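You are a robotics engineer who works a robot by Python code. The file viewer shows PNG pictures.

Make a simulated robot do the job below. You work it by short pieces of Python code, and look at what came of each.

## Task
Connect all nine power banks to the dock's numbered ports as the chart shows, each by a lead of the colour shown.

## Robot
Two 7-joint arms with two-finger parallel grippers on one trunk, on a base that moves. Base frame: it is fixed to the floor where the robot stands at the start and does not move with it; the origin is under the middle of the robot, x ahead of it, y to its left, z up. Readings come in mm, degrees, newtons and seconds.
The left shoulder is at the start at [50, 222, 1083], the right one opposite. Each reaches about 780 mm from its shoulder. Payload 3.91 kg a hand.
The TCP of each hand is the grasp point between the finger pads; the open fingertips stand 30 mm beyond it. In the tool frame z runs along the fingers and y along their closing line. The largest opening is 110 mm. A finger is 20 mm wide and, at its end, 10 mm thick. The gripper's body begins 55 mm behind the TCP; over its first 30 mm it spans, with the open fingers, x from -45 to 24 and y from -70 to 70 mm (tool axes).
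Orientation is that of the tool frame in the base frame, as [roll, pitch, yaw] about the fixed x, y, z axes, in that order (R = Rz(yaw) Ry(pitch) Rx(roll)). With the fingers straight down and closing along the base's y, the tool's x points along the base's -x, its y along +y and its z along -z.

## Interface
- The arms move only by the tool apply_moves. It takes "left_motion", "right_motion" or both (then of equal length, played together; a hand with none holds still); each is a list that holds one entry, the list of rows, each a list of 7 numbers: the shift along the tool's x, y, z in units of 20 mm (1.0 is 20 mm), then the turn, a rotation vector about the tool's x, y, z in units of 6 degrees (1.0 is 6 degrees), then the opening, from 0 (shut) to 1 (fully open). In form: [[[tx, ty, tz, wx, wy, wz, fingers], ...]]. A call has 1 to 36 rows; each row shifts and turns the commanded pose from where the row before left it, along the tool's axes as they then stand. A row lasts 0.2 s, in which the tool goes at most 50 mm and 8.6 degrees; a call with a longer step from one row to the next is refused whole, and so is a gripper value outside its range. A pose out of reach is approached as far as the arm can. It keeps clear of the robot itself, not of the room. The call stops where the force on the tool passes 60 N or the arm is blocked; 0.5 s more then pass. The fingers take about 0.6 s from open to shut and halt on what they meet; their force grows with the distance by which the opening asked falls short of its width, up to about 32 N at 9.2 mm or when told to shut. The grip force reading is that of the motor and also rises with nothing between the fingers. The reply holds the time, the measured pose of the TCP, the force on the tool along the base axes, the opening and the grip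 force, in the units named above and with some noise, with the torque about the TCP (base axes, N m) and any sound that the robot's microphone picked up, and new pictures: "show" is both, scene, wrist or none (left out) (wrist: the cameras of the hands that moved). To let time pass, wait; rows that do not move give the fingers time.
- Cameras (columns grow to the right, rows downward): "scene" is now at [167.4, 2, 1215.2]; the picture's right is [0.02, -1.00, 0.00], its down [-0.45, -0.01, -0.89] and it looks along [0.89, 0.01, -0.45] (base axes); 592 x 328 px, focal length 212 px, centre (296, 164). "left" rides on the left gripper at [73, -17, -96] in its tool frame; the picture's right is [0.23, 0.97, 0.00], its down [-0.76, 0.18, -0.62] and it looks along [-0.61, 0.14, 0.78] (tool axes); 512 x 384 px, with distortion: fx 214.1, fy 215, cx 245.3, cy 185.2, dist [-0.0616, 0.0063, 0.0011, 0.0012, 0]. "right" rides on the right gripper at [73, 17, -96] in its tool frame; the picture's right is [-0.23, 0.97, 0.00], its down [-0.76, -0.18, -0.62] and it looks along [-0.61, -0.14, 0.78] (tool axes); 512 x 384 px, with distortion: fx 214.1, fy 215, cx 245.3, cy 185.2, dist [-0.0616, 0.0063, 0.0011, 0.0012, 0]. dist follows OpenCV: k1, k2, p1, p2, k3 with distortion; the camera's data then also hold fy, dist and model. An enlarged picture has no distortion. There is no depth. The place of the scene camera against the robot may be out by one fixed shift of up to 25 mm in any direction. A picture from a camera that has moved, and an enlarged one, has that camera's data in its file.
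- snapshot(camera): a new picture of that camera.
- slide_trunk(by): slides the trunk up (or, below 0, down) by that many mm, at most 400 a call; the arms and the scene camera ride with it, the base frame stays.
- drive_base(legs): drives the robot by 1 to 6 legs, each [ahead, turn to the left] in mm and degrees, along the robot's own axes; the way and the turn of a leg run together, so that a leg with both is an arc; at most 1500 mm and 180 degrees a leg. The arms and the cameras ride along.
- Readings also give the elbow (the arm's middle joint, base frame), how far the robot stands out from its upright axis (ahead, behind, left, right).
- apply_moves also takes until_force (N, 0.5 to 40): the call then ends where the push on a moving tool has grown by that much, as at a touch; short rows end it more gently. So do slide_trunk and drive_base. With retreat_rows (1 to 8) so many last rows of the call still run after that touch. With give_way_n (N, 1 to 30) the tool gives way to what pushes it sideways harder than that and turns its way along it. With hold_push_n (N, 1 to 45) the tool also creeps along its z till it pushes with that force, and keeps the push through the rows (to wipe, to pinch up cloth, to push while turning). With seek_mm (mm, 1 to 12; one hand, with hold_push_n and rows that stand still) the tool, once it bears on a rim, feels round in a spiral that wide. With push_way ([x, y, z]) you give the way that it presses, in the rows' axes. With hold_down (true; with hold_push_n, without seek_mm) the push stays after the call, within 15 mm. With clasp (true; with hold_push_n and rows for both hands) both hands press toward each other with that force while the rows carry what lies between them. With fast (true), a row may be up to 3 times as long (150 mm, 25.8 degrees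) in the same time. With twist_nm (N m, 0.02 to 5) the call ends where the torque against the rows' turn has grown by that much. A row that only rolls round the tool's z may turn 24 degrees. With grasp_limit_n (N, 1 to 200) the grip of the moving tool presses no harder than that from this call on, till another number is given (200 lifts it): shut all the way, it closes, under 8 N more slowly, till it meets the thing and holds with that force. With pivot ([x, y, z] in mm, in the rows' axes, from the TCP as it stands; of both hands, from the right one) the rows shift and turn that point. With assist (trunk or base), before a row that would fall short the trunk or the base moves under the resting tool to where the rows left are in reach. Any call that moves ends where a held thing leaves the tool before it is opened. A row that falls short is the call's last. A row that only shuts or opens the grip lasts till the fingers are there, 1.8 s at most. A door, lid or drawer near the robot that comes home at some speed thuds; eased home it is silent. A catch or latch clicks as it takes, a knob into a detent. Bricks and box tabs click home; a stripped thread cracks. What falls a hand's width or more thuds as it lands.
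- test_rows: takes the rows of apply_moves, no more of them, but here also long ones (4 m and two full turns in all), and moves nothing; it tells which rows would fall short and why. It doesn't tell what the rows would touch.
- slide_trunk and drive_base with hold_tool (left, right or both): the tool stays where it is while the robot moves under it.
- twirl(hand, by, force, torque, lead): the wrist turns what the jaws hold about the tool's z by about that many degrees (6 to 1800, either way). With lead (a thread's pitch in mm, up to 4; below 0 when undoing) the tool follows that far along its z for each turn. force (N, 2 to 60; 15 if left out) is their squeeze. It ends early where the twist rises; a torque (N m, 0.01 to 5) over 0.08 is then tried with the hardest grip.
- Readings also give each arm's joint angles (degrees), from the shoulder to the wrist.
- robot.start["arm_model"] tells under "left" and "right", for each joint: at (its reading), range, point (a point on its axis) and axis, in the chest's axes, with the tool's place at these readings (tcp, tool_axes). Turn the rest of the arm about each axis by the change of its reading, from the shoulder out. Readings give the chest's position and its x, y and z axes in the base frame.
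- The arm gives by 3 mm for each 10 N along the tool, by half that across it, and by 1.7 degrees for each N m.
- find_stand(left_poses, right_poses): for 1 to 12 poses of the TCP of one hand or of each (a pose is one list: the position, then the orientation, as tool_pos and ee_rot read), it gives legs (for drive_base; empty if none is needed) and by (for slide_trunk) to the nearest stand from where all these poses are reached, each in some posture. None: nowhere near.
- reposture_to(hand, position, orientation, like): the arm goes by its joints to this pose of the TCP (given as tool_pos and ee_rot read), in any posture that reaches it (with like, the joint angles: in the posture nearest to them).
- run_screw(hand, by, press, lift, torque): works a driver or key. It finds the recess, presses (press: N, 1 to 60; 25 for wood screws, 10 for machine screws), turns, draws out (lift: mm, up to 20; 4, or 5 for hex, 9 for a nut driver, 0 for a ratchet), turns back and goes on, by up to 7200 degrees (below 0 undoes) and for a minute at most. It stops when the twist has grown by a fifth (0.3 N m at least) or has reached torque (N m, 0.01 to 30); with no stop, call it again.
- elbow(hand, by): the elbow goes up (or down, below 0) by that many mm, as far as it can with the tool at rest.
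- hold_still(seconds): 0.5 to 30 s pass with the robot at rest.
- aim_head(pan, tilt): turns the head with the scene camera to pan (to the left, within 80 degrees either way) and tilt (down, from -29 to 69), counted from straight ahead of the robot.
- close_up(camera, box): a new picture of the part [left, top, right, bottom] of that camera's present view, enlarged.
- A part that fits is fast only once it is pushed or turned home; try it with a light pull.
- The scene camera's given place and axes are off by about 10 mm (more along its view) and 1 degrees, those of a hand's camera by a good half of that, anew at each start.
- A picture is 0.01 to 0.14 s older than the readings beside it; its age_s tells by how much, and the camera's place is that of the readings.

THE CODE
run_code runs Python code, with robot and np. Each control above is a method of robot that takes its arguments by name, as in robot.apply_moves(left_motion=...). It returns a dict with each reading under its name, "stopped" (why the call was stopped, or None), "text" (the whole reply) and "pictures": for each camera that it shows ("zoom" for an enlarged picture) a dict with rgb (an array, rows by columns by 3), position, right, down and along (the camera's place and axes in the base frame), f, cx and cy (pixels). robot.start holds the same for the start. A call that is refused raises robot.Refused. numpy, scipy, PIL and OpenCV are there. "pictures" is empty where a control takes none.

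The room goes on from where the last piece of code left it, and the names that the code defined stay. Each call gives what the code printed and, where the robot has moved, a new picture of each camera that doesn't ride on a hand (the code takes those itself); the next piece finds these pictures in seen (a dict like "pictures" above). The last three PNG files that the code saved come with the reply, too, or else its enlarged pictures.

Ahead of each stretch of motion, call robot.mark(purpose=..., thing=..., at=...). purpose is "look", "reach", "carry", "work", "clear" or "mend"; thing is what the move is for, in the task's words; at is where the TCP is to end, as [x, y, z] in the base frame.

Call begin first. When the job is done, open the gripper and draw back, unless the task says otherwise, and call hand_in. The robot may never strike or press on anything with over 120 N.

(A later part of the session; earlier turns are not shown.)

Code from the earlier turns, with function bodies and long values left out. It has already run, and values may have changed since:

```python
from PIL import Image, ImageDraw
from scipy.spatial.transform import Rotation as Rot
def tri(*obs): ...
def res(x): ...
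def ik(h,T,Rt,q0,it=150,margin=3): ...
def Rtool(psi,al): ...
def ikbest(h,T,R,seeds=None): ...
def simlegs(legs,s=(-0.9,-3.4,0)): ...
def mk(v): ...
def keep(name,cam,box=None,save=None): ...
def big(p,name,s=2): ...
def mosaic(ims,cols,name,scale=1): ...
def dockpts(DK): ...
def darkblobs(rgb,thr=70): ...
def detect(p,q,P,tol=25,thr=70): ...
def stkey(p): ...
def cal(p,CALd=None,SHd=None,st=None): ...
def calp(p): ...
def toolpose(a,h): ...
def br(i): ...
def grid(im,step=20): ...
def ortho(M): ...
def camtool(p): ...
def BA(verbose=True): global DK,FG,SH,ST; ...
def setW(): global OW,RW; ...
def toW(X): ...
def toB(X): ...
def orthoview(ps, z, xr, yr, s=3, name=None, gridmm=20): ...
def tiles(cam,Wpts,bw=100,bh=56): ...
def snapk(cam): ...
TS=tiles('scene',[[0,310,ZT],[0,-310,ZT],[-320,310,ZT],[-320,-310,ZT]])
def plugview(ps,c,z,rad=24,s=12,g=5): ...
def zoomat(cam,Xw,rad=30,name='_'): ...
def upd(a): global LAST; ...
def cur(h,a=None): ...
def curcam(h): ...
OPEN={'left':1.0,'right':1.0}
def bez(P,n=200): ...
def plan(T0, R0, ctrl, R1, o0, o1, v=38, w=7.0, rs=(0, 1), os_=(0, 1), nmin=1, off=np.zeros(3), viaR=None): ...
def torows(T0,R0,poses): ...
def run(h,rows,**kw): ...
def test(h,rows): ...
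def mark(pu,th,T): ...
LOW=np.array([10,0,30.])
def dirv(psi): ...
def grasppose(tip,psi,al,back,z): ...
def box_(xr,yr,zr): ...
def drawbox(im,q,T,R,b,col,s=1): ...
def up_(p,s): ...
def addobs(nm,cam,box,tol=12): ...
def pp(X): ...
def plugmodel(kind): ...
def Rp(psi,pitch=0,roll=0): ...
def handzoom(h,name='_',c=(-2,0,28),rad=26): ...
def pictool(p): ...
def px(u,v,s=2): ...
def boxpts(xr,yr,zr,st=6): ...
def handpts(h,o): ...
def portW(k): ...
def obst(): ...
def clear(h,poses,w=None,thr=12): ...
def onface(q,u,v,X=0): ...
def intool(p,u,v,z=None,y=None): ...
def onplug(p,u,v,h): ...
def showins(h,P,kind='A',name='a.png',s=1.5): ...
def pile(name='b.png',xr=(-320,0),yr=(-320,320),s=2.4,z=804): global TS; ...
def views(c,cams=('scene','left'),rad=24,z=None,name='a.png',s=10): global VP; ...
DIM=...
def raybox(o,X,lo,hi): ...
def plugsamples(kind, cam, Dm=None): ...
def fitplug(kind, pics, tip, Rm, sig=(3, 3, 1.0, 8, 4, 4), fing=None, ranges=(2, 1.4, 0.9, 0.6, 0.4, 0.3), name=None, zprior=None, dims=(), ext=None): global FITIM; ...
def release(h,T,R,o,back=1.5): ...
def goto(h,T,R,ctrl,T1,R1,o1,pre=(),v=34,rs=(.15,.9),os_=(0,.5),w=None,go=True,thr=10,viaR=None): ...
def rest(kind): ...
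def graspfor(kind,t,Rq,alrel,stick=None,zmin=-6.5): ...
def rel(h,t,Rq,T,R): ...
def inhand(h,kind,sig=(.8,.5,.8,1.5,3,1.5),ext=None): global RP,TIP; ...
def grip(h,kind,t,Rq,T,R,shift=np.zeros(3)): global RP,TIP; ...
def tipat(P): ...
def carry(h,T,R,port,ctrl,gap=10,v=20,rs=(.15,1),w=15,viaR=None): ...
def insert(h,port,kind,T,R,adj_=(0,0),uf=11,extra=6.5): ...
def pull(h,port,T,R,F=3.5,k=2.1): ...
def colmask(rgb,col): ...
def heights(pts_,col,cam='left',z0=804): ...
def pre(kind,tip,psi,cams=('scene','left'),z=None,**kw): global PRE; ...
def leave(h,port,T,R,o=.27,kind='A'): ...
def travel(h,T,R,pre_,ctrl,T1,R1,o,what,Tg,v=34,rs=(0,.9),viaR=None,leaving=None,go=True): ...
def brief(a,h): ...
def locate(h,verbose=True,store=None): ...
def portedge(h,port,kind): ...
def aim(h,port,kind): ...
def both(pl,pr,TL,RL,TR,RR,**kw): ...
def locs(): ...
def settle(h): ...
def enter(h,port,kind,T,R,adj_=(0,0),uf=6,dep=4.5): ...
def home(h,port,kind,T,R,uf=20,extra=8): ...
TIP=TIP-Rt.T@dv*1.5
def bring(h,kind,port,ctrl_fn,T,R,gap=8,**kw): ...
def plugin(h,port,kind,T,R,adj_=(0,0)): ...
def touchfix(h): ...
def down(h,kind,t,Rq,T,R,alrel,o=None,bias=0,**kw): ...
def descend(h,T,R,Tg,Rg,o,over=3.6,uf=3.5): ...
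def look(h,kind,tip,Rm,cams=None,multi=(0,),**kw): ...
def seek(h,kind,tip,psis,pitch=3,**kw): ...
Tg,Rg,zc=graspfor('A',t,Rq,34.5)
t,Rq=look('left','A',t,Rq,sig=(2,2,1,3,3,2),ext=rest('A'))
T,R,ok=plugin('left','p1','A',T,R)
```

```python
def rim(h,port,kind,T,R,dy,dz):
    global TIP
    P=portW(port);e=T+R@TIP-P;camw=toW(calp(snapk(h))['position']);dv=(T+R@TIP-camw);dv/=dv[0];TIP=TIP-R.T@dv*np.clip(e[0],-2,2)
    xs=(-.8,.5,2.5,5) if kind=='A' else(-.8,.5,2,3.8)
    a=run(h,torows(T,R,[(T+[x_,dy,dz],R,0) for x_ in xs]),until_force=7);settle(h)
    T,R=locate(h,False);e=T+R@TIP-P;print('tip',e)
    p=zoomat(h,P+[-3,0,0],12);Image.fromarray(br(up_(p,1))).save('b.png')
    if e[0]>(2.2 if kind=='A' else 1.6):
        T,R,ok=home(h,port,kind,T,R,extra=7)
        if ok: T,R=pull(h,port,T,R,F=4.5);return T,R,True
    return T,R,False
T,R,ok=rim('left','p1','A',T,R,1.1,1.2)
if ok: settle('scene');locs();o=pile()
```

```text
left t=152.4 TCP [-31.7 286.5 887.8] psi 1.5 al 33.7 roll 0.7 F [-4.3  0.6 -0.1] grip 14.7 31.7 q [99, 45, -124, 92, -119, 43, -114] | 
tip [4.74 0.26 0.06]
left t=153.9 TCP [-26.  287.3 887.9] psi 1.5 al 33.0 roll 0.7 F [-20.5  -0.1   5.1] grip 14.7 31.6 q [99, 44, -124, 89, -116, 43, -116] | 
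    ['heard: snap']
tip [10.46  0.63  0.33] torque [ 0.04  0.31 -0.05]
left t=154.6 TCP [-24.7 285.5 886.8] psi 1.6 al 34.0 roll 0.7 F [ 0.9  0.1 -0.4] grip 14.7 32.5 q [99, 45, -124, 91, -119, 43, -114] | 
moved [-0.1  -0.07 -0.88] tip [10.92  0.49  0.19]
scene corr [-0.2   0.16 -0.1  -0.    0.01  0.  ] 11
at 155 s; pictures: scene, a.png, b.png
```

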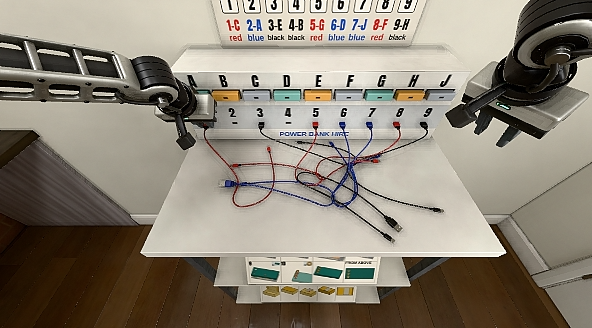

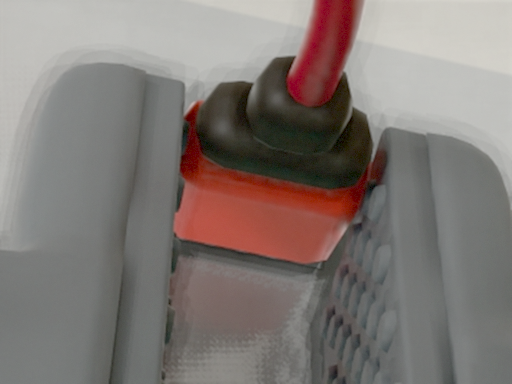

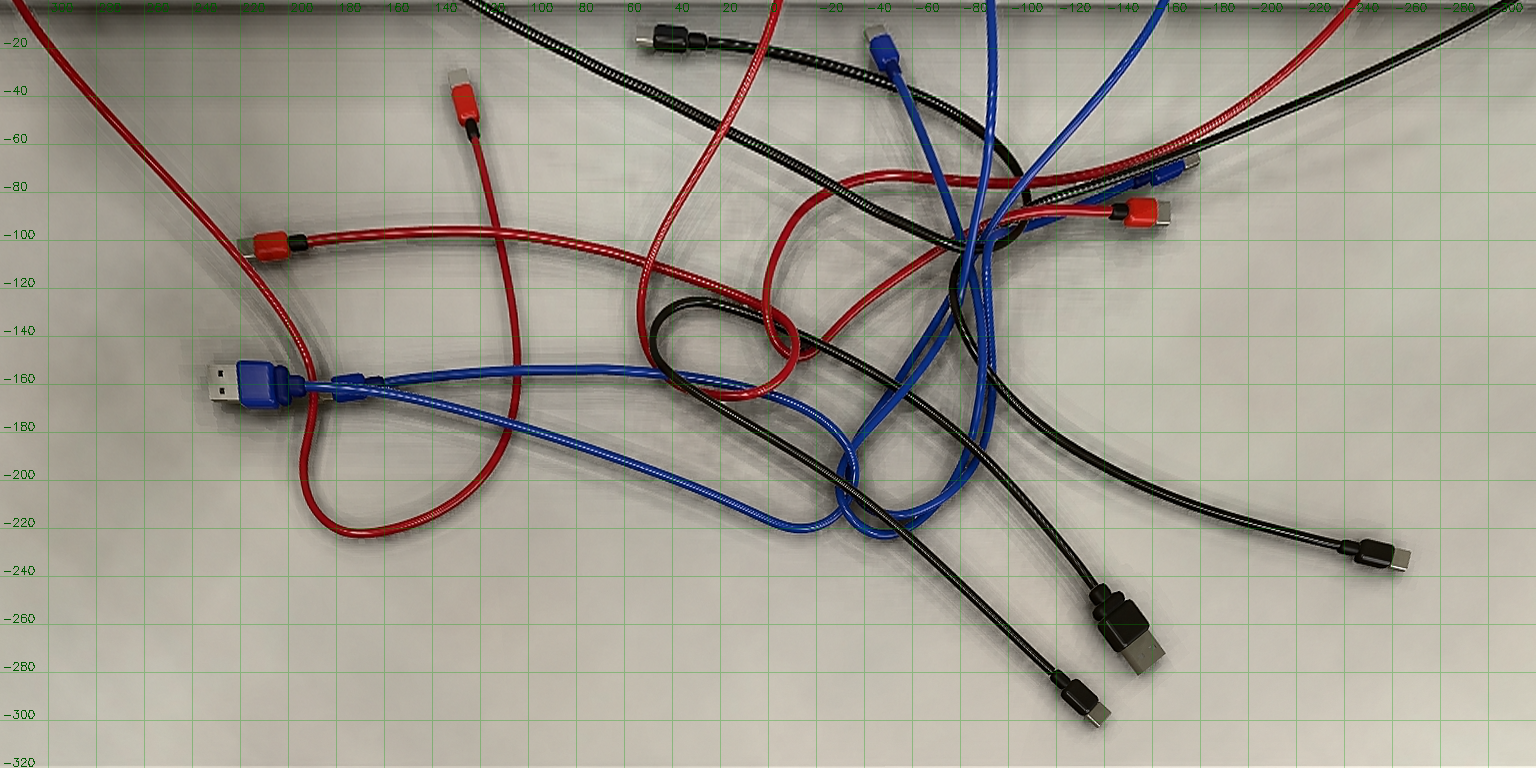

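```python
PRE=[zoomat('scene',[-160,214,804],34)]
cs=toW(calp(PRE[0])['position']);tip0=np.array([-160.,232.5,804]);rayp=lambda P,z:cs+(np.array(P)-cs)*(z-cs[2])/(P[2]-cs[2])
print([rayp(tip0,z) for z in(815,825,835)])
t=rayp(tip0,818);Rq=Rp(88,0)
Tg,Rg,zc=graspfor('A',t,Rq,35,zmin=-5);T,R=locate('left',False);T1=Tg+[0,0,30]
travel('left',T,R,leave('left','p1',T,R),[T+[-70,-5,75],T1+[0,5,70]],T1,Rg,.25,'blue lead, large plug for port 2',Tg,v=30,rs=(.05,.9))
THING='blue lead, large plug';settle('left');T,R=locate('left')
p=handzoom('left',c=(10,0,55),rad=45);Image.fromarray(br(up_(p,1.5))).save('a.png');PH=p
Image.fromarray(br(up_(PRE[0],1.5))).save('b.png')
```

```text
[array([-168.02,  227.6 ,  815.  ]), array([-175.32,  223.15,  825.  ]), array([-182.61,  218.69,  835.  ])]
clearance {} of 18
left t=155.9 TCP [-45.3 284.7 910.3] psi 1.6 al 33.7 roll 0.7 F [-0.2  0.1 -0.7] grip 30.0 0.0 q [103, 48, -123, 98, -119, 47, -114] | 
left t=159.6 TCP [-173.6  189.1  875.2] psi 87.6 al 35.1 roll 0.2 F [ 1.   0.1 -0.2] grip 28.7 0.1 q [90, 20, -114, 94, -102, 100, -18] | 
locate left ['A'] corr [-1.53 -1.18 -0.51  0.01 -0.02  0.02] res 0.1 TCP [-172.96  188.57  875.48]
at 160 s; pictures: scene, a.png, b.png
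```

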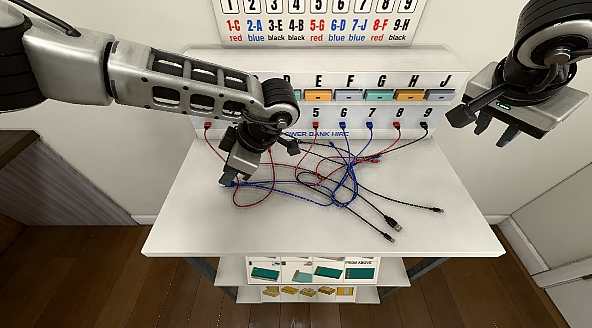

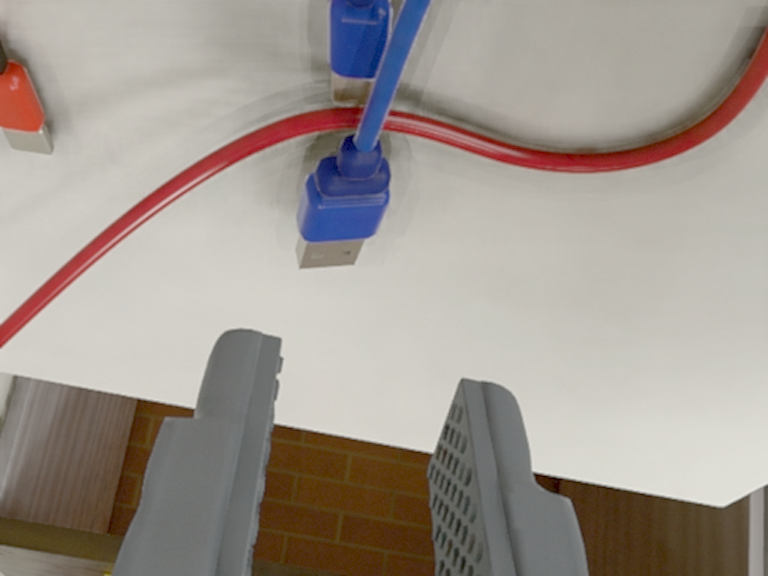

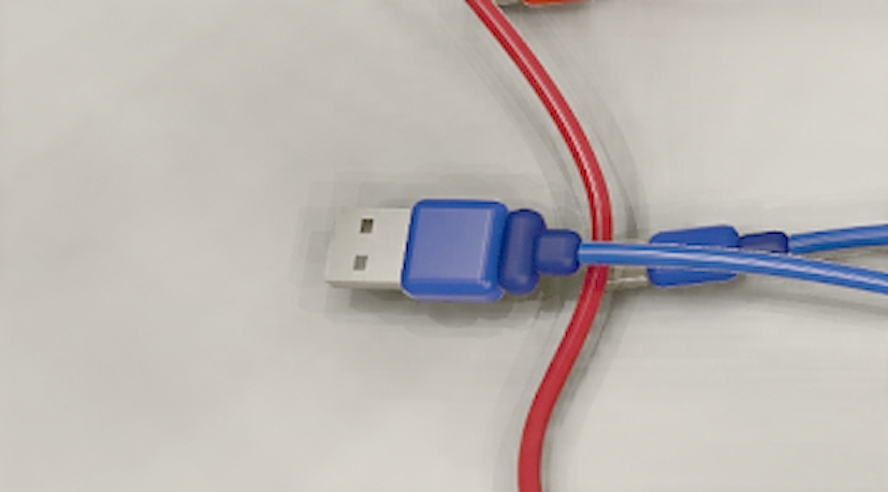

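```python
def tri2(p1,u1,p2,u2,s=1.5):
    X,e=tri((calp(p1),*px(*u1,s)),(calp(p2),*px(*u2,s)));return toW(X),e
c1=tri2(PRE[0],(338,209),PH,(299,268));c2=tri2(PRE[0],(326,281),PH,(354,264));c3=tri2(PRE[0],(579,254),PH,(366,146));print(c1,c2,c3)
def frame(cR,cL,tail,h=2.25):
    y=cL-cR;y/=np.linalg.norm(y);m=(cL+cR)/2;z=np.array([0,0,1.])
    for i in range(3):
        t=m-z*h;x=t-tail;x/=np.linalg.norm(x);z=np.cross(x,y);z/=np.linalg.norm(z)
    return t,np.stack([x,np.cross(z,x),z],1)
t,Rq=frame(c1[0],c2[0],c3[0]);print(t,Rot.from_matrix(Rq).as_euler('ZYX',degrees=True))
t,Rq=fitplug('A',[PRE[0],zoomat('left',t+Rq@[-12,0,0],20)],t,Rq,sig=(2,2,2,5,5,8),name='a.png')
```

```text
(array([-158.2 ,  229.93,  812.33]), [0.3, 0.3]) (array([-169.33,  230.27,  808.5 ]), [0.4, 0.4]) (array([-165.89,  190.7 ,  810.83]), [0.3, 0.3])
[-163.04  229.91  808.29] [ 85.85   3.7  -19.12]
fit A tip [-162.98  230.26  808.58] psi,pitch(down+),roll [ 87.19   0.93 -19.92] centre z 808.89 good 154/174 {}
at 160 s; pictures: a.png
```

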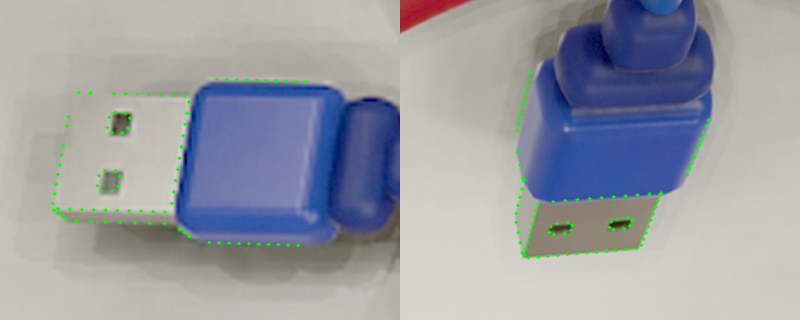

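```python
def graspr(kind,t,Rl,alrel,zc,stick=None):
    R=Rl@Rtool(0,alrel);stick=stick or(13.8 if kind=='A' else 8.6);c=t+Rl@[-stick-20*np.cos(np.radians(alrel)),0,zc];return c-R@LOW,R
Rl=Rp(86.5,2.5,-17.5);Tg,Rg=graspr('A',t,Rl,35,-3.6,14.2);print(Tg+Rg@[10,21,30],Tg+Rg@[10,-21,30])
upv=Rl[:,2];T1=Tg+upv*12
ps=plan(T,R,[T1+upv*10,T1],Rg,.25,.22,v=10,w=5);a=run('left',torows(T,R,ps));settle('left');T,R=locate('left')
t,Rq=look('left','A',t,Rq,multi=(0,-2,2),sig=(1.5,1.5,.7,4,3,4));rel('left',t,Rq,T,R)
```

```text
[-183.78  200.5   800.17] [-143.77  198.6   812.79]
left t=161.3 TCP [-177.1  193.2  845.3] psi 87.4 al 32.2 roll -17.6 F [0.5 0.2 0.3] grip 23.9 0.1 q [90, 23, -119, 105, -118, 93, 1] | 
locate left ['A', 'p2'] corr [-0.74 -0.41 -0.21 -0.02 -0.03  0.04] res 0.4 TCP [-176.15  191.57  846.13]
fit A tip [-162.63  230.88  807.83] psi,pitch(down+),roll [ 87.26   1.28 -19.4 ] centre z 808.26 good 76/76 {}
low corner in plug frame [-32.61  -0.49   8.59] front corner [-15.91  -0.93  19.59] low z 816.8 rel [ -1.53 -33.36   2.28]
at 161 s; pictures: scene, a.png
```

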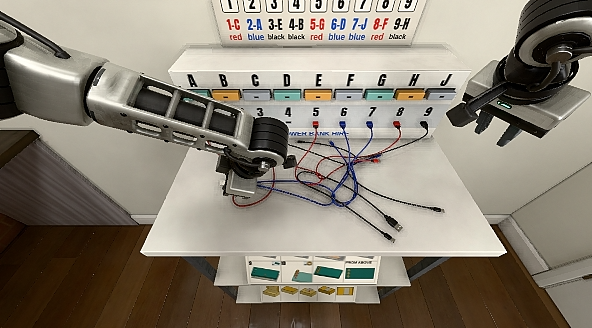

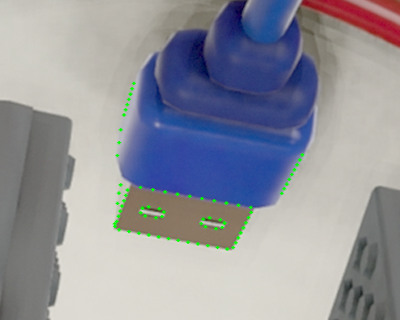

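```python
Rl=Rp(87,1.8,-17);Tg,Rg=graspr('A',t+[0,0,.3],Rl,34.5,-3.8,14.3);upv=Rl[:,2]
ps=[(Tg+upv*d,Rg,.19) for d in(9,6,3,1,0,-.8)]
a=run('left',torows(T,R,ps),until_force=3.5);settle('left');T,R=locate('left')
t,Rq=look('left','A',t,Rq,multi=(0,-2,2),sig=(1.5,1.5,1,4,3,4));rel('left',t,Rq,T,R)
```

```text
left t=163.1 TCP [-171.9  194.1  835.3] psi 87.8 al 32.7 roll -16.9 F [0.3 0.7 1.2] grip 21.0 0.0 q [88, 22, -120, 102, -118, 92, 0] | stopped in row 6 (left hand): the force on the tool changed by as much
locate left ['A', 'p2'] corr [-0.27  0.14 -0.89  0.01 -0.01 -0.01] res 0.1 TCP [-171.89  193.57  835.84]
fit A tip [-162.44  231.33  807.57] psi,pitch(down+),roll [ 87.1    1.66 -19.38] centre z 808.12 good 71/74 {}
low corner in plug frame [-30.26  -0.61  -2.25] front corner [-13.77  -1.06   9.06] low z 806.5 rel [ -1.56 -34.44   2.93]
at 163 s; pictures: scene, a.png
```

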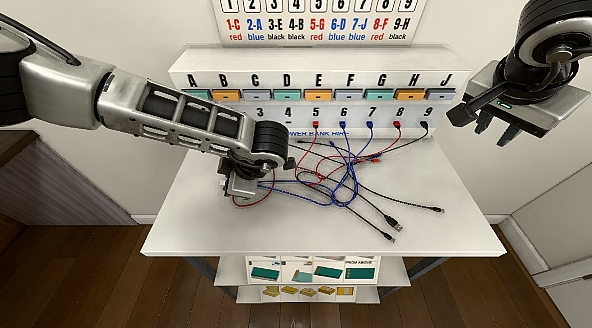

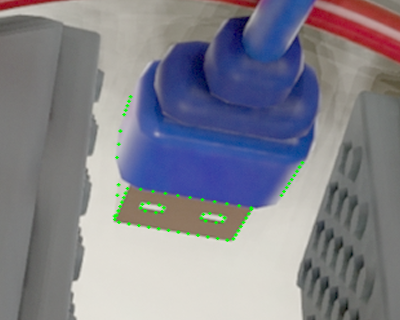

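```python
DIM['A'].update(ow=7.55)
T,R=grip('left','A',t,Rq,T,R,shift=-upv*.7-dirv(87)*.4)
T,R=bring('left','A','p2',lambda t0,P:[t0+[0,0,65],P+[-70,0,25]],T,R,rs=(.1,.95),v=22,gap=7)
```

```text
left t=163.7 TCP [-172.6  196.4  834. ] psi 87.8 al 32.7 roll -16.9 F [1.5 0.1 1. ] grip 15.0 31.5 q [88, 22, -120, 102, -119, 92, 0] | 
fit A tip [-162.98  231.48  807.02] psi,pitch(down+),roll [ 86.39   1.49 -18.93] centre z 807.52 good 43/43 {}
low corner in plug frame [-30.51  -0.21  -2.44] front corner [-14.02  -0.37   8.89] low z 805.6 rel [ -0.57 -34.49   2.32]
clearance {('fing', 'table'): (6.3, 0)} of 18
left t=167.8 TCP [-49.2 214.1 887.8] psi 0.6 al 34.6 roll 2.1 F [-0.1  0.1 -0.8] grip 15.0 31.7 q [101, 36, -125, 98, -125, 50, -99] | 
locate left ['p4'] corr [ 1.25 -1.23  0.58  0.01  0.02  0.01] res 0.1 TCP [-49.58 213.77 889.03]
port offset y 0.49 z 0.18 (spread 0.04 0.04)
port offset y -0.01 z 0.00 (spread 0.06 0.04)
fit A tip [-10.35 215.02 861.07] psi,pitch(down+),roll [ 1.29 -0.75 -0.2 ] centre z 860.82 good 42/43 {}
low corner in plug frame [-30.5    0.22  -2.18] front corner [-13.89  -0.39   8.94] low z 858.5 rel [ -2.1  -33.76   2.79]
tip [-10.35  -0.65   1.09] [ 1.29 -0.75 -0.2 ]
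at 168 s; pictures: scene, a.png
```

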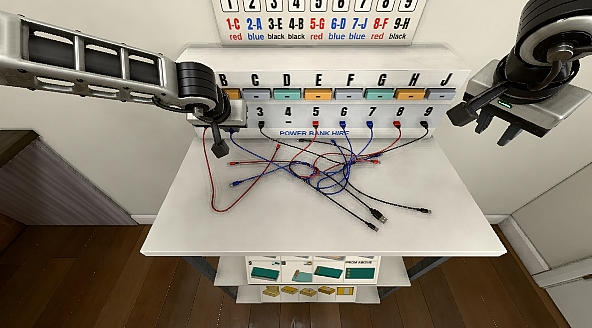

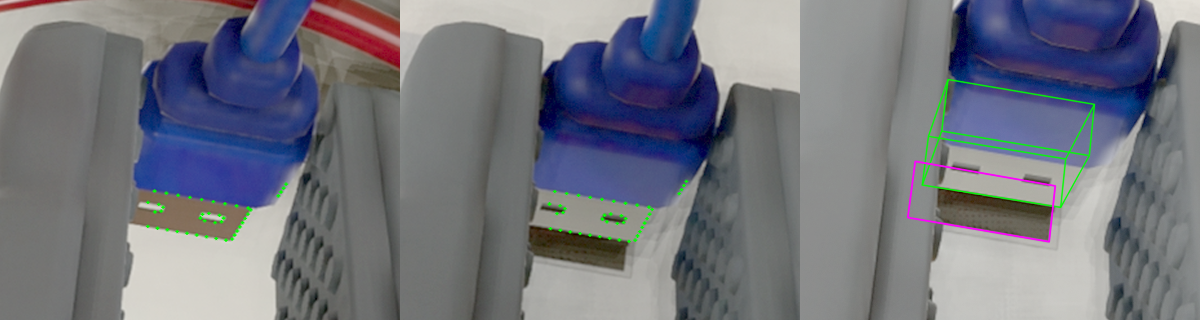

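```python
T,R,ok=plugin('left','p2','A',T,R,(.4,.4))
if ok: settle('scene');locs();o=pile()
```

```text
left t=169.4 TCP [-34.6 215.8 887.6] psi -0.6 al 33.8 roll 2.1 F [-4.3  0.2 -0.5] grip 15.0 32.0 q [100, 35, -125, 93, -121, 47, -105] | 
tip [ 4.99 -0.64 -0.66]
left t=170.9 TCP [-24.9 214.9 887. ] psi -0.5 al 33.1 roll 2.0 F [-15.2  -0.3   1.9] grip 15.0 32.1 q [100, 34, -125, 90, -118, 46, -108] | 
    ['heard: snap']
tip [13.28 -0.01 -0.56] torque [0.02 0.3  0.09]
left t=171.6 TCP [-25.3 215.  886.5] psi -0.5 al 34.2 roll 2.0 F [ 3.1 -0.3 -2.7] grip 15.0 32.2 q [100, 34, -125, 91, -120, 46, -106] | 
moved [-0.07 -0.43 -0.78] tip [13.71 -0.49 -0.67]
scene corr [-0.    0.17 -0.13 -0.01 -0.   -0.01] 9
at 172 s; pictures: scene, a.png, b.png
```

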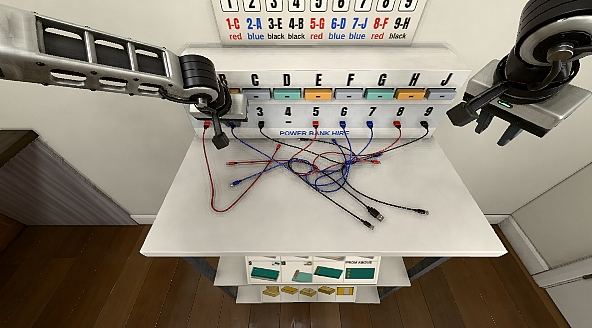

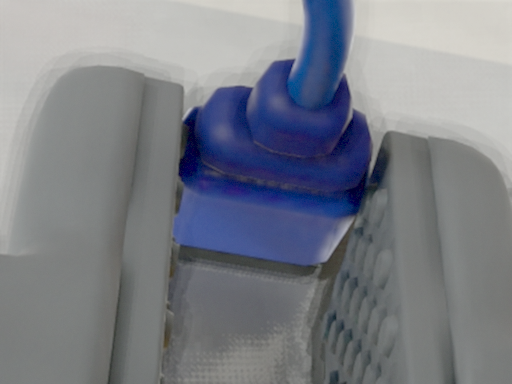

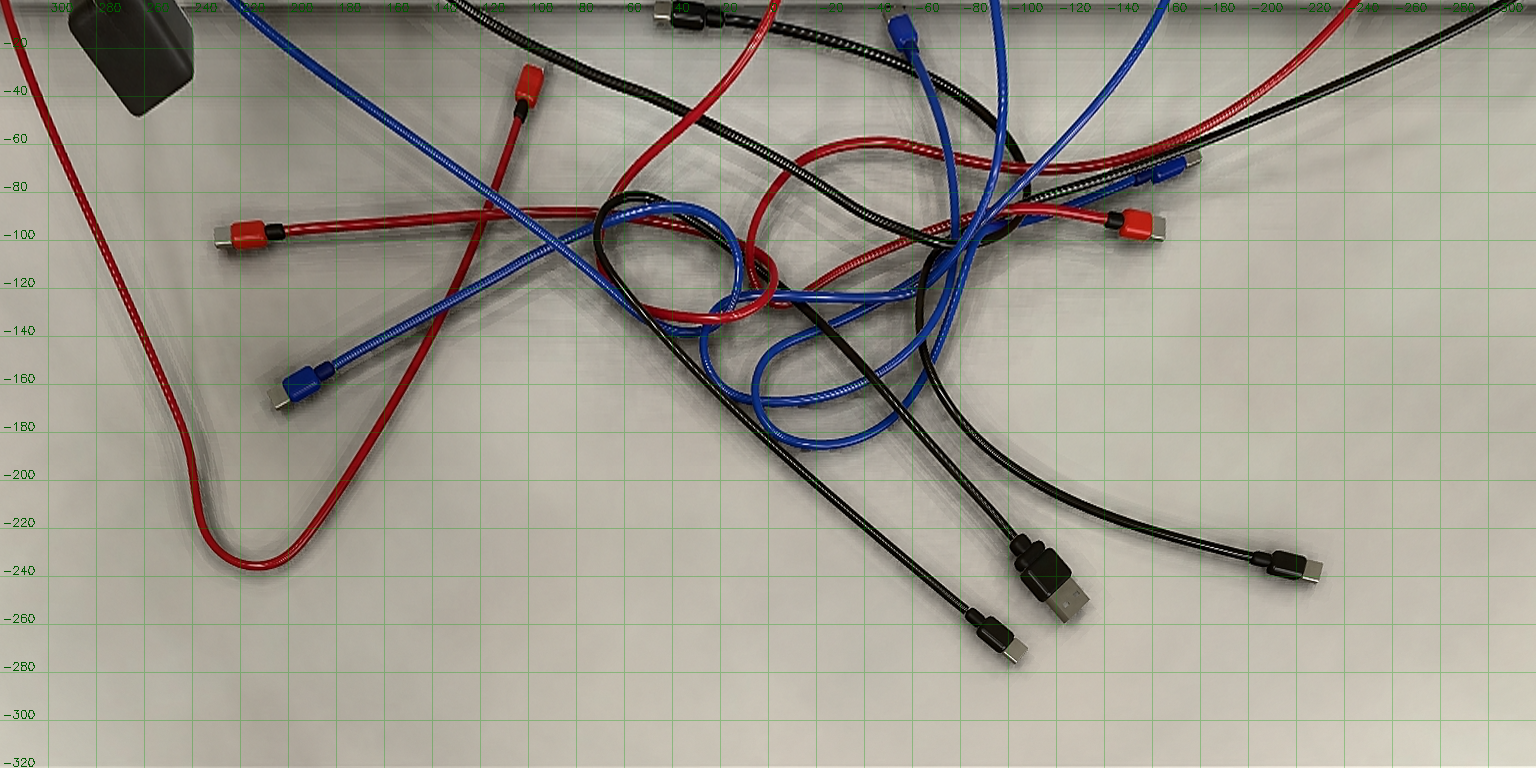

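```python
big(keep('_','scene',[285,128,390,200]),'a.png',2)
t,Rq=pre('A',(-254.5,-128.5),-141,cams=('scene',),sig=(3,3,1,6,4,3));Image.fromarray(FITIM[0]).save('b.png')
big(keep('_','scene',[285,128,390,200]),'a.png',2)
```

```text
fit A tip [-254.21 -129.12  803.08] psi,pitch(down+),roll [-137.08    3.43   -0.92] centre z 804.21 good 79/79 {}
at 172 s; pictures: b.png, a.png
```

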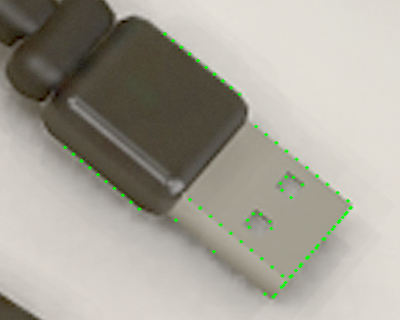

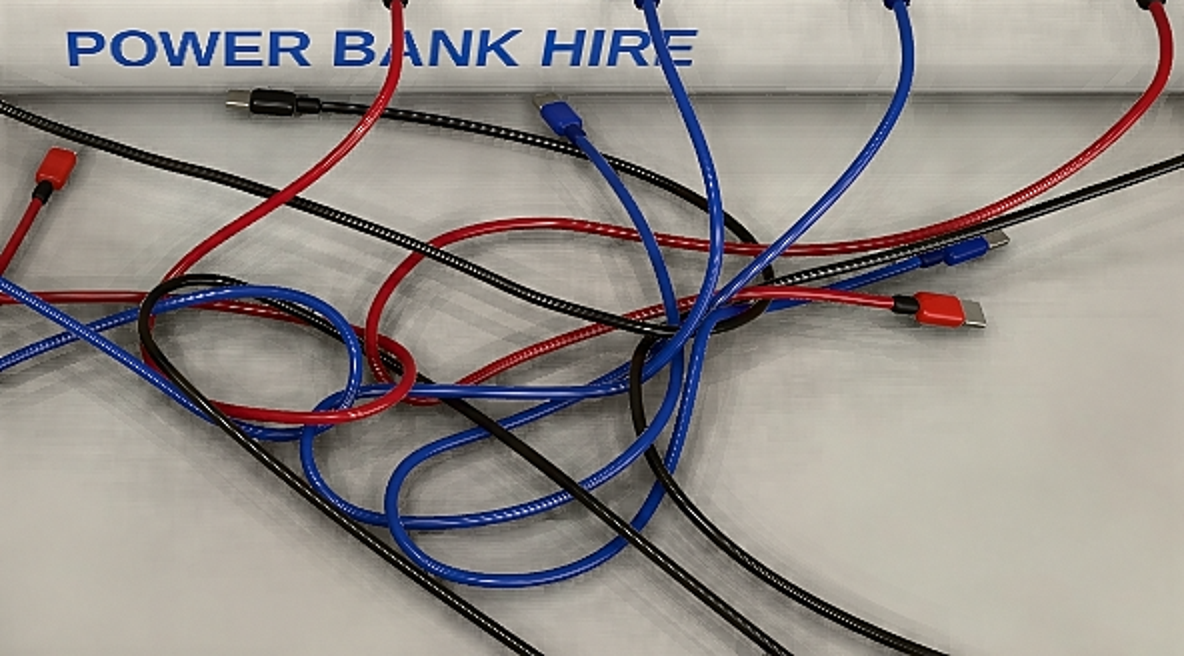

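```python
ZL=800.4
Tg,Rg,zc=graspfor('A',t,Rq,35);T1=Tg+[0,0,14]
TR,RR=locate('right',False);TL,RL=locate('left',False)
pl=leave('left','p2',TL,RL);pl+=plan(pl[-1][0],RL,[TL+[-60,15,70],np.array([-160,300,975.])],Rtool(50,20),.27,.2,v=22)
pr=plan(TR,RR,[TR+[-30,90,10],T1+[0,-10,110],T1],Rg,OPEN['right'],.25,v=30,rs=(0,.85));clear('left',pl[3:]);clear('right',pr)
THING='black lead, large plug';mark('reach','black lead, large plug for port 4',Tg)
a=both(pl,pr,TL,RL,TR,RR)
if a:
    settle('right');T,R=locate('right');t,Rq=look('right','A',t,Rq,multi=(0,-2.5,2.5),sig=(3,3,1.5,6,4,3),ext=rest('A'));rel('right',t,Rq,T,R)
```

```text
clearance {} of 10
clearance {} of 16
left t=175.6 TCP [-161.7  301.1  976.5] psi 49.9 al 20.3 roll 0.4 F [-0.1 -0.6  0.3] grip 22.9 0.1 q [117, 52, -123, 113, -99, 80, -71] | 
right t=175.6 TCP [-228.2 -102.1  844.8] psi -137.0 al 31.8 roll 0.0 F [-1.1  0.5  0.7] grip 28.4 0.1 q [89, 16, -116, 86, -76, 92, 24] | 
locate right [] corr [0. 0. 0. 0. 0. 0.] res 0.0 TCP [-227.74 -101.75  845.2 ]
fit A tip [-253.39 -127.61  802.96] psi,pitch(down+),roll [-135.6     3.16    0.12] centre z 804.01 good 77/79 {}
low corner in plug frame [-29.74  -0.66   9.84] front corner [-13.34  -1.03  21.28] low z 814.4 rel [ -1.31 -34.88  -0.01]
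at 176 s; pictures: scene, a.png
```

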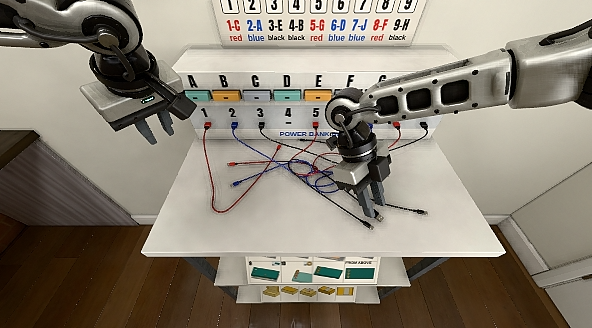

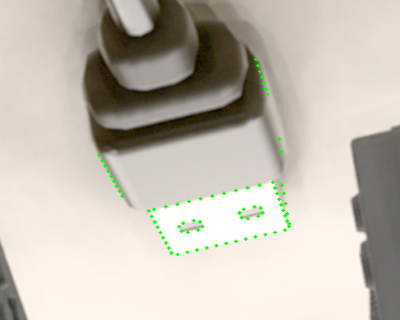

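```python
T,R,t,Rq=down('right','A',t,Rq,T,R,35,o=.23,stick=14)
p=handzoom('right',c=(0,0,34),rad=32);Image.fromarray(br(up_(p,1))).save('b.png')
```

```text
zc -4.243466282249262
right t=177.8 TCP [-228.9 -103.3  830. ] psi -135.9 al 31.7 roll 0.0 F [-0.1 -0.1  0.6] grip 25.3 0.1 q [87, 16, -117, 84, -77, 91, 22] | stopped in row 8 (right hand): the force on the tool changed by as muc
touch off by 0.97
fit A tip [-254.85 -128.81  803.22] psi,pitch(down+),roll [-135.46    3.28   -0.18] centre z 804.30 good 70/77 {}
low corner in plug frame [-29.21   0.67  -4.73] front corner [-12.84   0.5    6.77] low z 800.2 rel [ -0.6 -35.1   0.2]
at 178 s; pictures: scene, a.png, b.png
```

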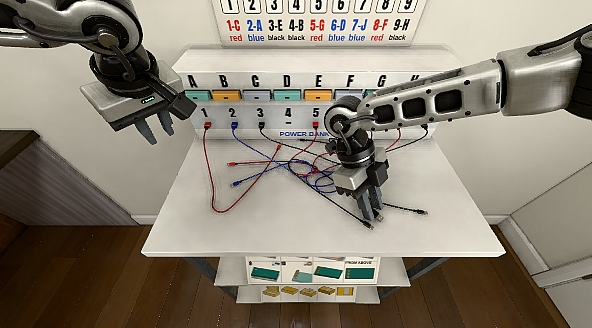

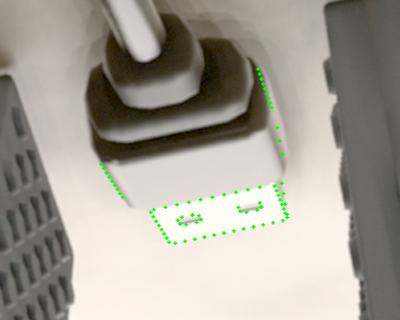

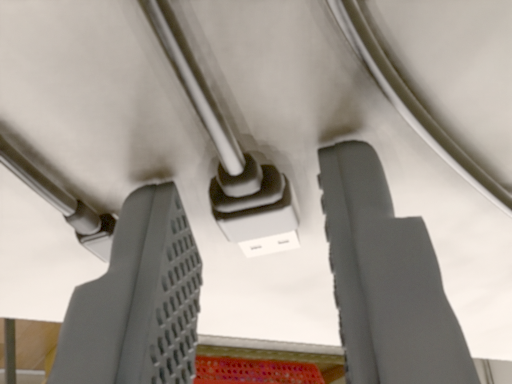

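```python
T,R=grip('right','A',t,Rq,T,R,shift=-dirv(-135.5)*.7+[0,0,.2])
T,R=bring('right','A','p4',lambda t0,P:[t0+[10,-5,70],np.array([-170,-110,930.]),np.array([-80,-20,935.]),P+[-50,-5,25]],T,R,rs=(.05,.85),v=24,gap=7)
```

```text
right t=178.8 TCP [-226.2 -100.8  831.8] psi -135.9 al 31.7 roll 0.0 F [ 0.1 -0.4  0.2] grip 14.6 32.0 q [87, 15, -117, 84, -77, 91, 22] | 
fit A tip [-254.81 -129.14  802.35] psi,pitch(down+),roll [-135.62    3.18    0.13] centre z 803.40 good 33/33 {}
low corner in plug frame [-30.33   0.09  -5.25] front corner [-13.92   0.02   6.18] low z 798.8 rel [ -0.23 -34.84  -0.08]
clearance {('fing', 'table'): (5.0, 0)} of 30
right t=185.2 TCP [-45.2  72.4 886. ] psi -0.0 al 34.7 roll -0.1 F [-0.4 -1.  -0.1] grip 14.7 31.8 q [94, -3, -119, 72, -115, 58, -90] | 
locate right [] corr [0. 0. 0. 0. 0. 0.] res 0.0 TCP [-45.75  73.05 884.94]
port offset y 0.84 z -1.16 (spread 0.04 0.04)
port offset y -0.00 z 0.00 (spread 0.02 0.00)
fit A tip [ -6.65  71.87 860.92] psi,pitch(down+),roll [-0.39 -0.16 -0.06] centre z 860.86 good 37/38 {}
low corner in plug frame [-30.28   0.01  -5.09] front corner [-13.8    0.13   6.24] low z 855.7 rel [  0.43 -34.51  -0.19]
tip [-6.65 -0.02  0.94] [-0.39 -0.16 -0.06]
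at 185 s; pictures: scene, a.png
```

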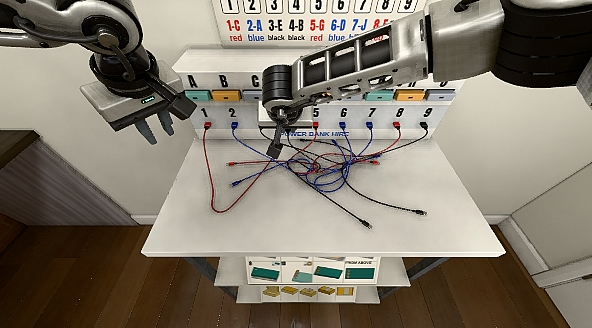

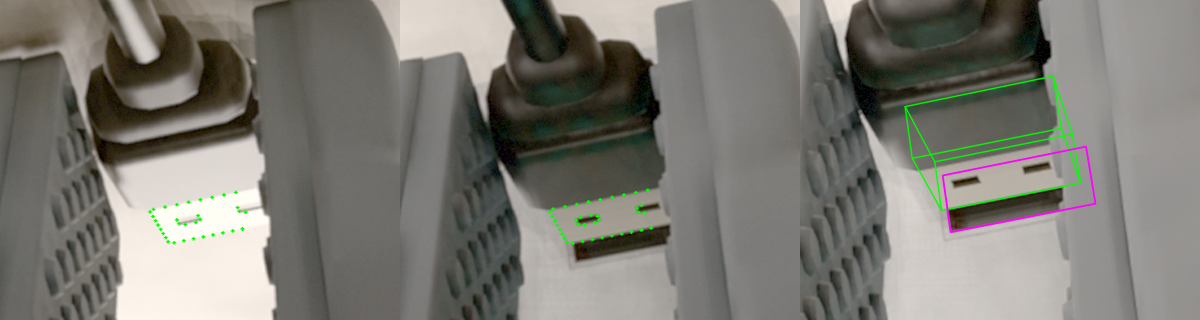

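```python
T,R,ok=plugin('right','p4','A',T,R)
if ok: settle('scene');locs();o=pile()
```

```text
right t=186.7 TCP [-34.4  72.8 886.9] psi 0.5 al 34.6 roll -0.1 F [-3.2 -1.4  0.7] grip 14.7 32.3 q [93, -4, -118, 68, -114, 57, -93] | 
tip [ 3.99  1.78 -0.34]
right t=188.2 TCP [-26.8  72.8 886.4] psi 0.2 al 33.8 roll -0.4 F [-19.3  -5.6   4.6] grip 14.7 32.2 q [92, -5, -118, 64, -112, 57, -96] | 
    ['heard: snap']
tip [10.51  0.3  -0.1 ] torque [-0.11  0.23 -0.16]
right t=188.8 TCP [-28.4  71.9 886.3] psi 0.4 al 34.9 roll -0.2 F [0.2 0.6 1.3] grip 14.7 32.2 q [93, -4, -118, 67, -114, 57, -94] | 
moved [ 0.26 -0.25  0.32] tip [11.26  0.27  0.98]
scene corr [ 0.04  0.14  0.   -0.   -0.    0.  ] 7
at 189 s; pictures: scene, a.png, b.png
```

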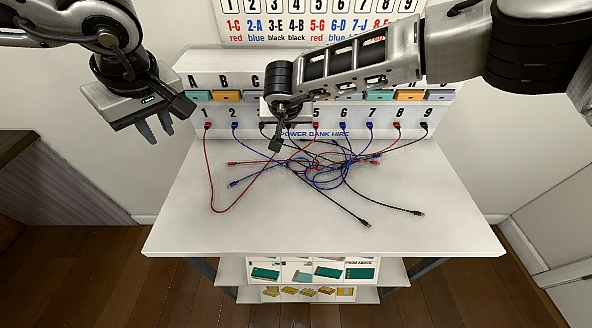

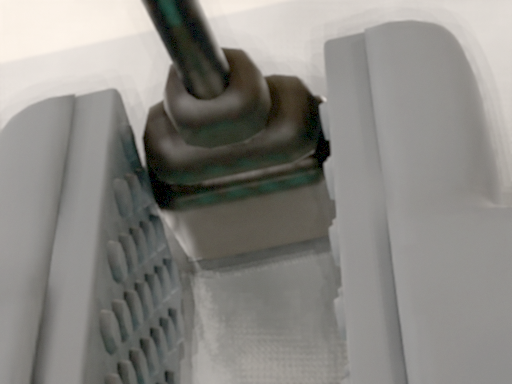

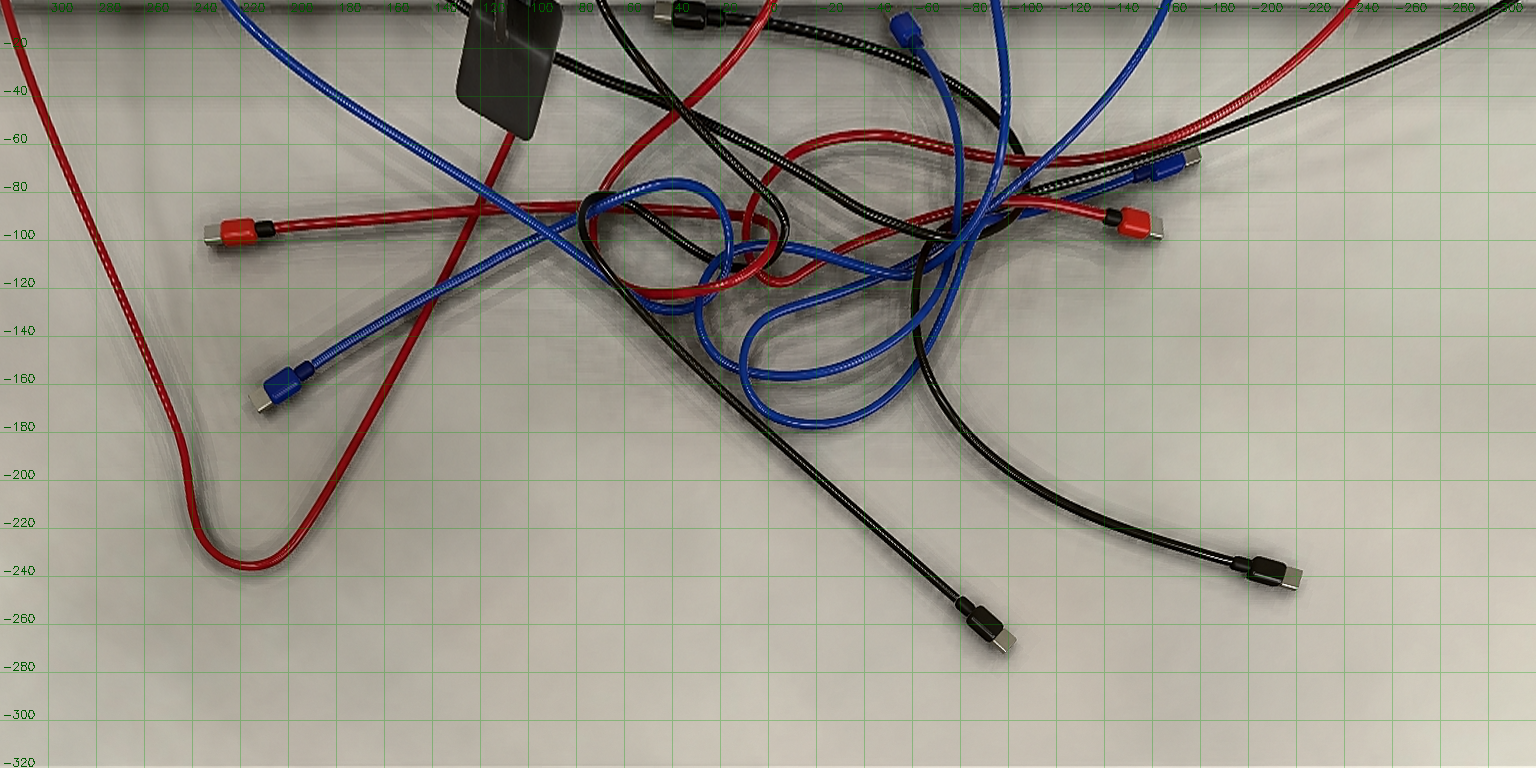

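```python
a=run('right',torows(T,R,[(T+[-2,0,0],R,0)]));T,R=locate('right',False)
settle('scene');locs();big(keep('_','scene',[292,128,362,167]),'a.png',2)
o=orthoview([zoomat('scene',[-40,-30,803],75)],803,(-90,10),(-130,70),7,'b.png',10)
```

```text
right t=189.1 TCP [-28.6  71.6 886.2] psi 0.4 al 35.4 roll -0.1 F [6.7 2.5 1.1] grip 14.7 31.9 q [93, -4, -119, 67, -114, 56, -93] | 
scene corr [ 0.06  0.17 -0.07 -0.   -0.01  0.  ] 7
at 189 s; pictures: scene, a.png, b.png
```

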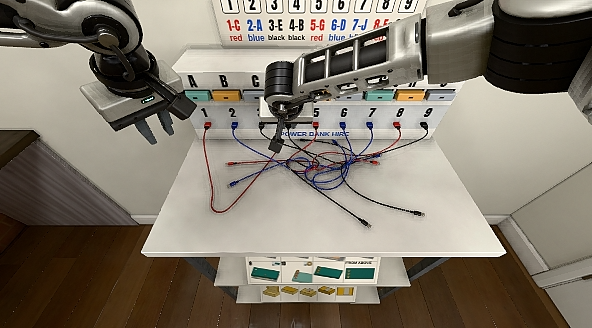

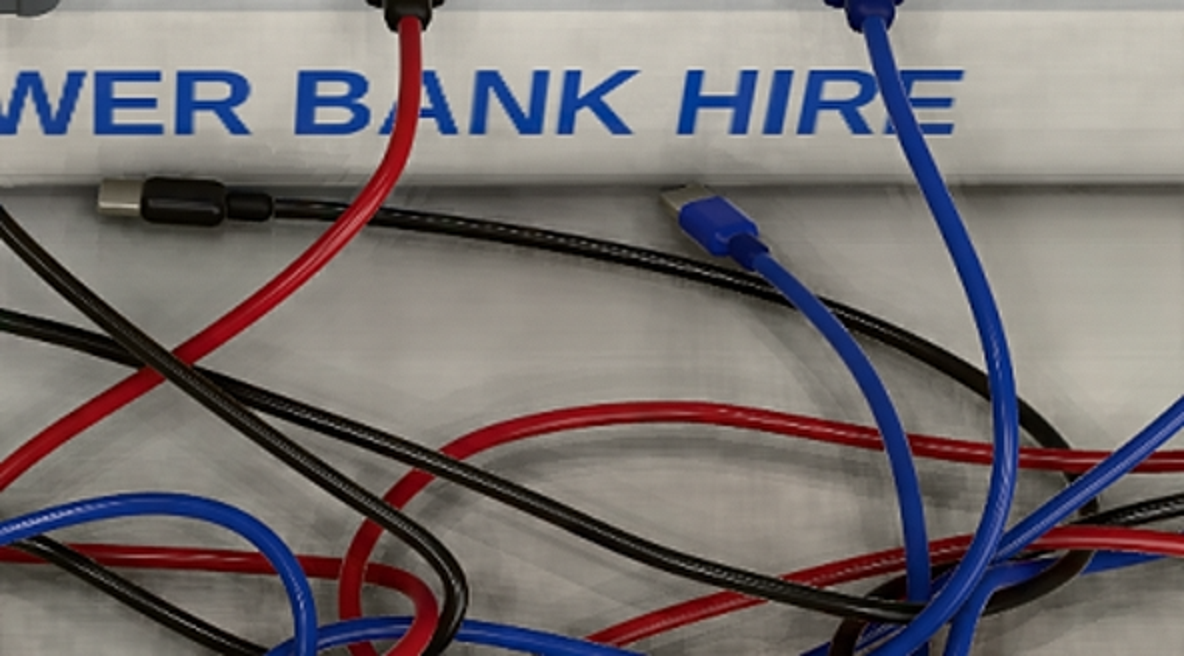

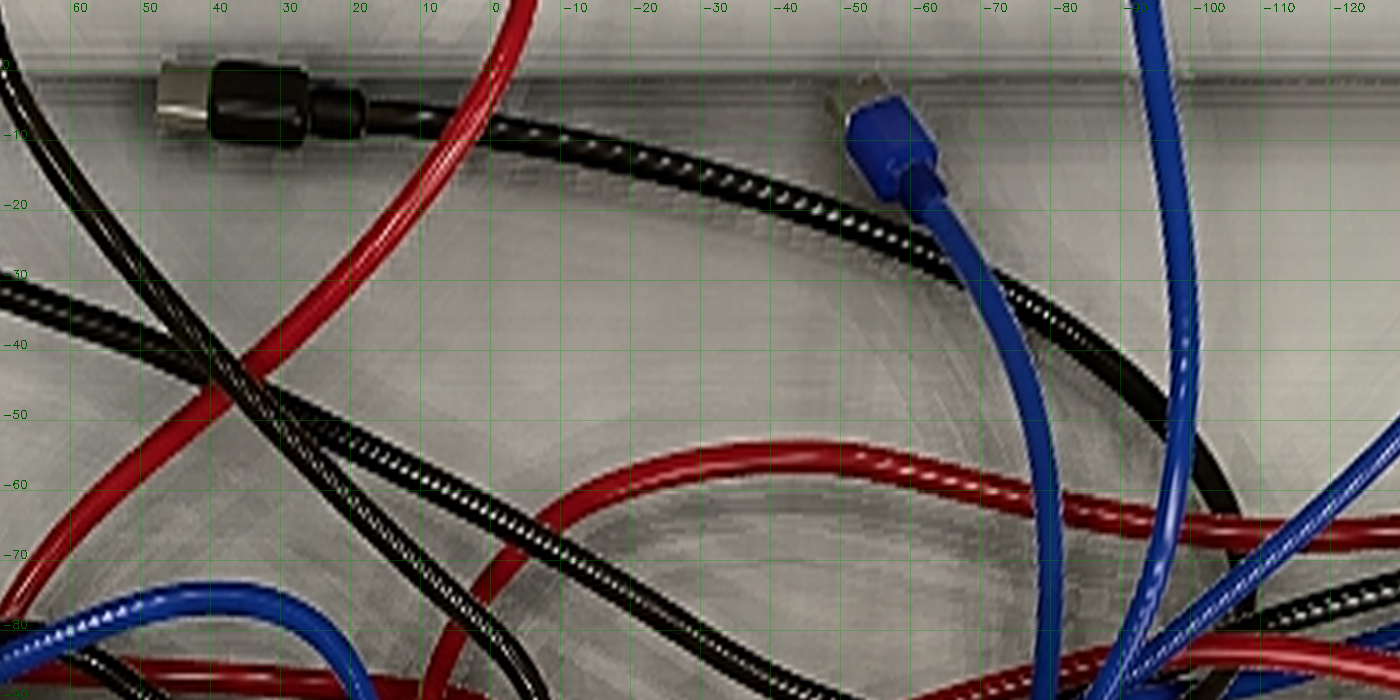

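```python
T,R=locate('right',False)
pr=leave('right','p4',T,R);pr+=plan(pr[-1][0],R,[T+[-60,-10,80],np.array([-130,-150,985.])],Rtool(15,18),.27,.14,v=30);clear('right',pr[3:])
mark('clear','black lead in port 4',pr[-1][0]);run('right',torows(T,R,pr));settle('right');locate('right');locs()
t,Rq=pre('C',(-26,97),-18,cams=('scene',),sig=(3,3,1,8,5,3));i0=FITIM[0]
views([(-38,101)],cams=('scene',),rad=20,s=8,z=804,name='b.png');mosaic([i0,np.array(Image.open('b.png'))],2,'a.png')
keep('_','right',[130,0,430,160],'b.png');
```

```text
clearance {} of 12
right t=193.4 TCP [-135.8 -149.2  986.8] psi 14.6 al 17.5 roll -0.0 F [0.1 0.2 0.6] grip 15.3 0.1 q [114, 45, -116, 110, -91, 65, -129] | 
locate right ['C', 'D', 'E', 'F', 'G', 'H', 'J'] corr [-0.34 -0.14 -0.82 -0.   -0.05  0.14] res 0.7 TCP [-134.25 -149.95  987.79]
scene corr [-0.01  0.11  0.08 -0.   -0.01 -0.01] 8
fit C tip [-27.61  96.25 802.12] psi,pitch(down+),roll [-20.47   4.4    0.97] centre z 803.18 good 31/32 {}
at 193 s; pictures: scene, a.png, b.png
```

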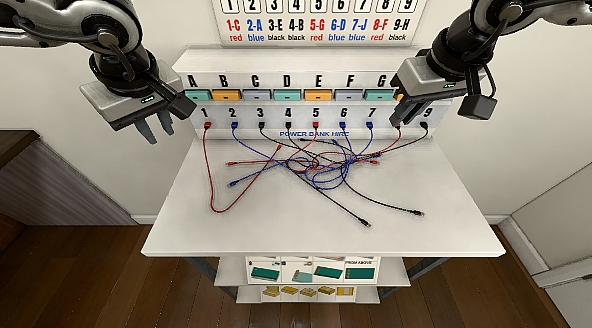

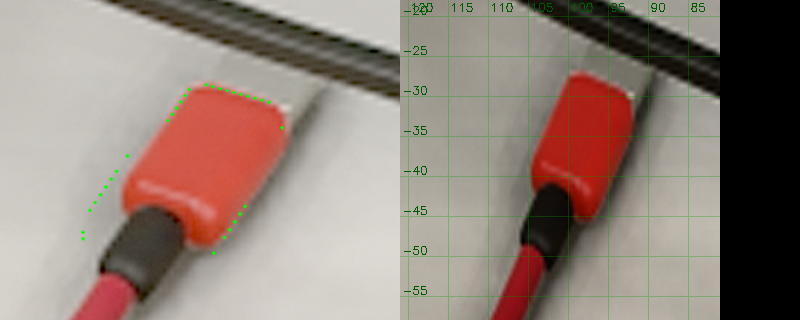

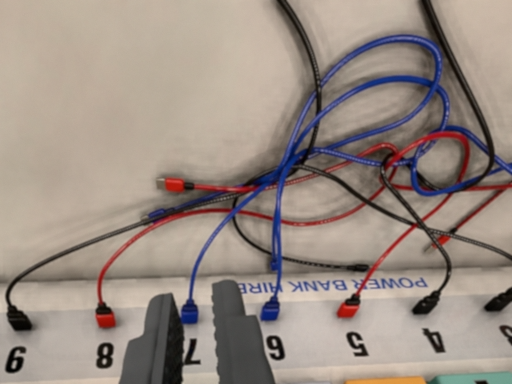

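```python
def pile(name='b.png',xr=(-320,0),yr=(-320,320),s=2.4,z=804,cam='scene',bw=120):
    global TS
    TS=tiles(cam,[[xr[1],yr[0],800],[xr[1],yr[1],800],[xr[0],yr[0],800],[xr[0],yr[1],800]],bw,int(bw*(.555 if cam=='scene' else .75)))
    return orthoview(TS,z,xr,yr,s,name)
o=pile('a.png',(-190,40),(-200,180),4,bw=90);TS1=TS
o=pile('b.png',(-190,40),(-200,180),4,cam='right',bw=110);TS2=TS
```

```text
at 193 s; pictures: a.png, b.png
```

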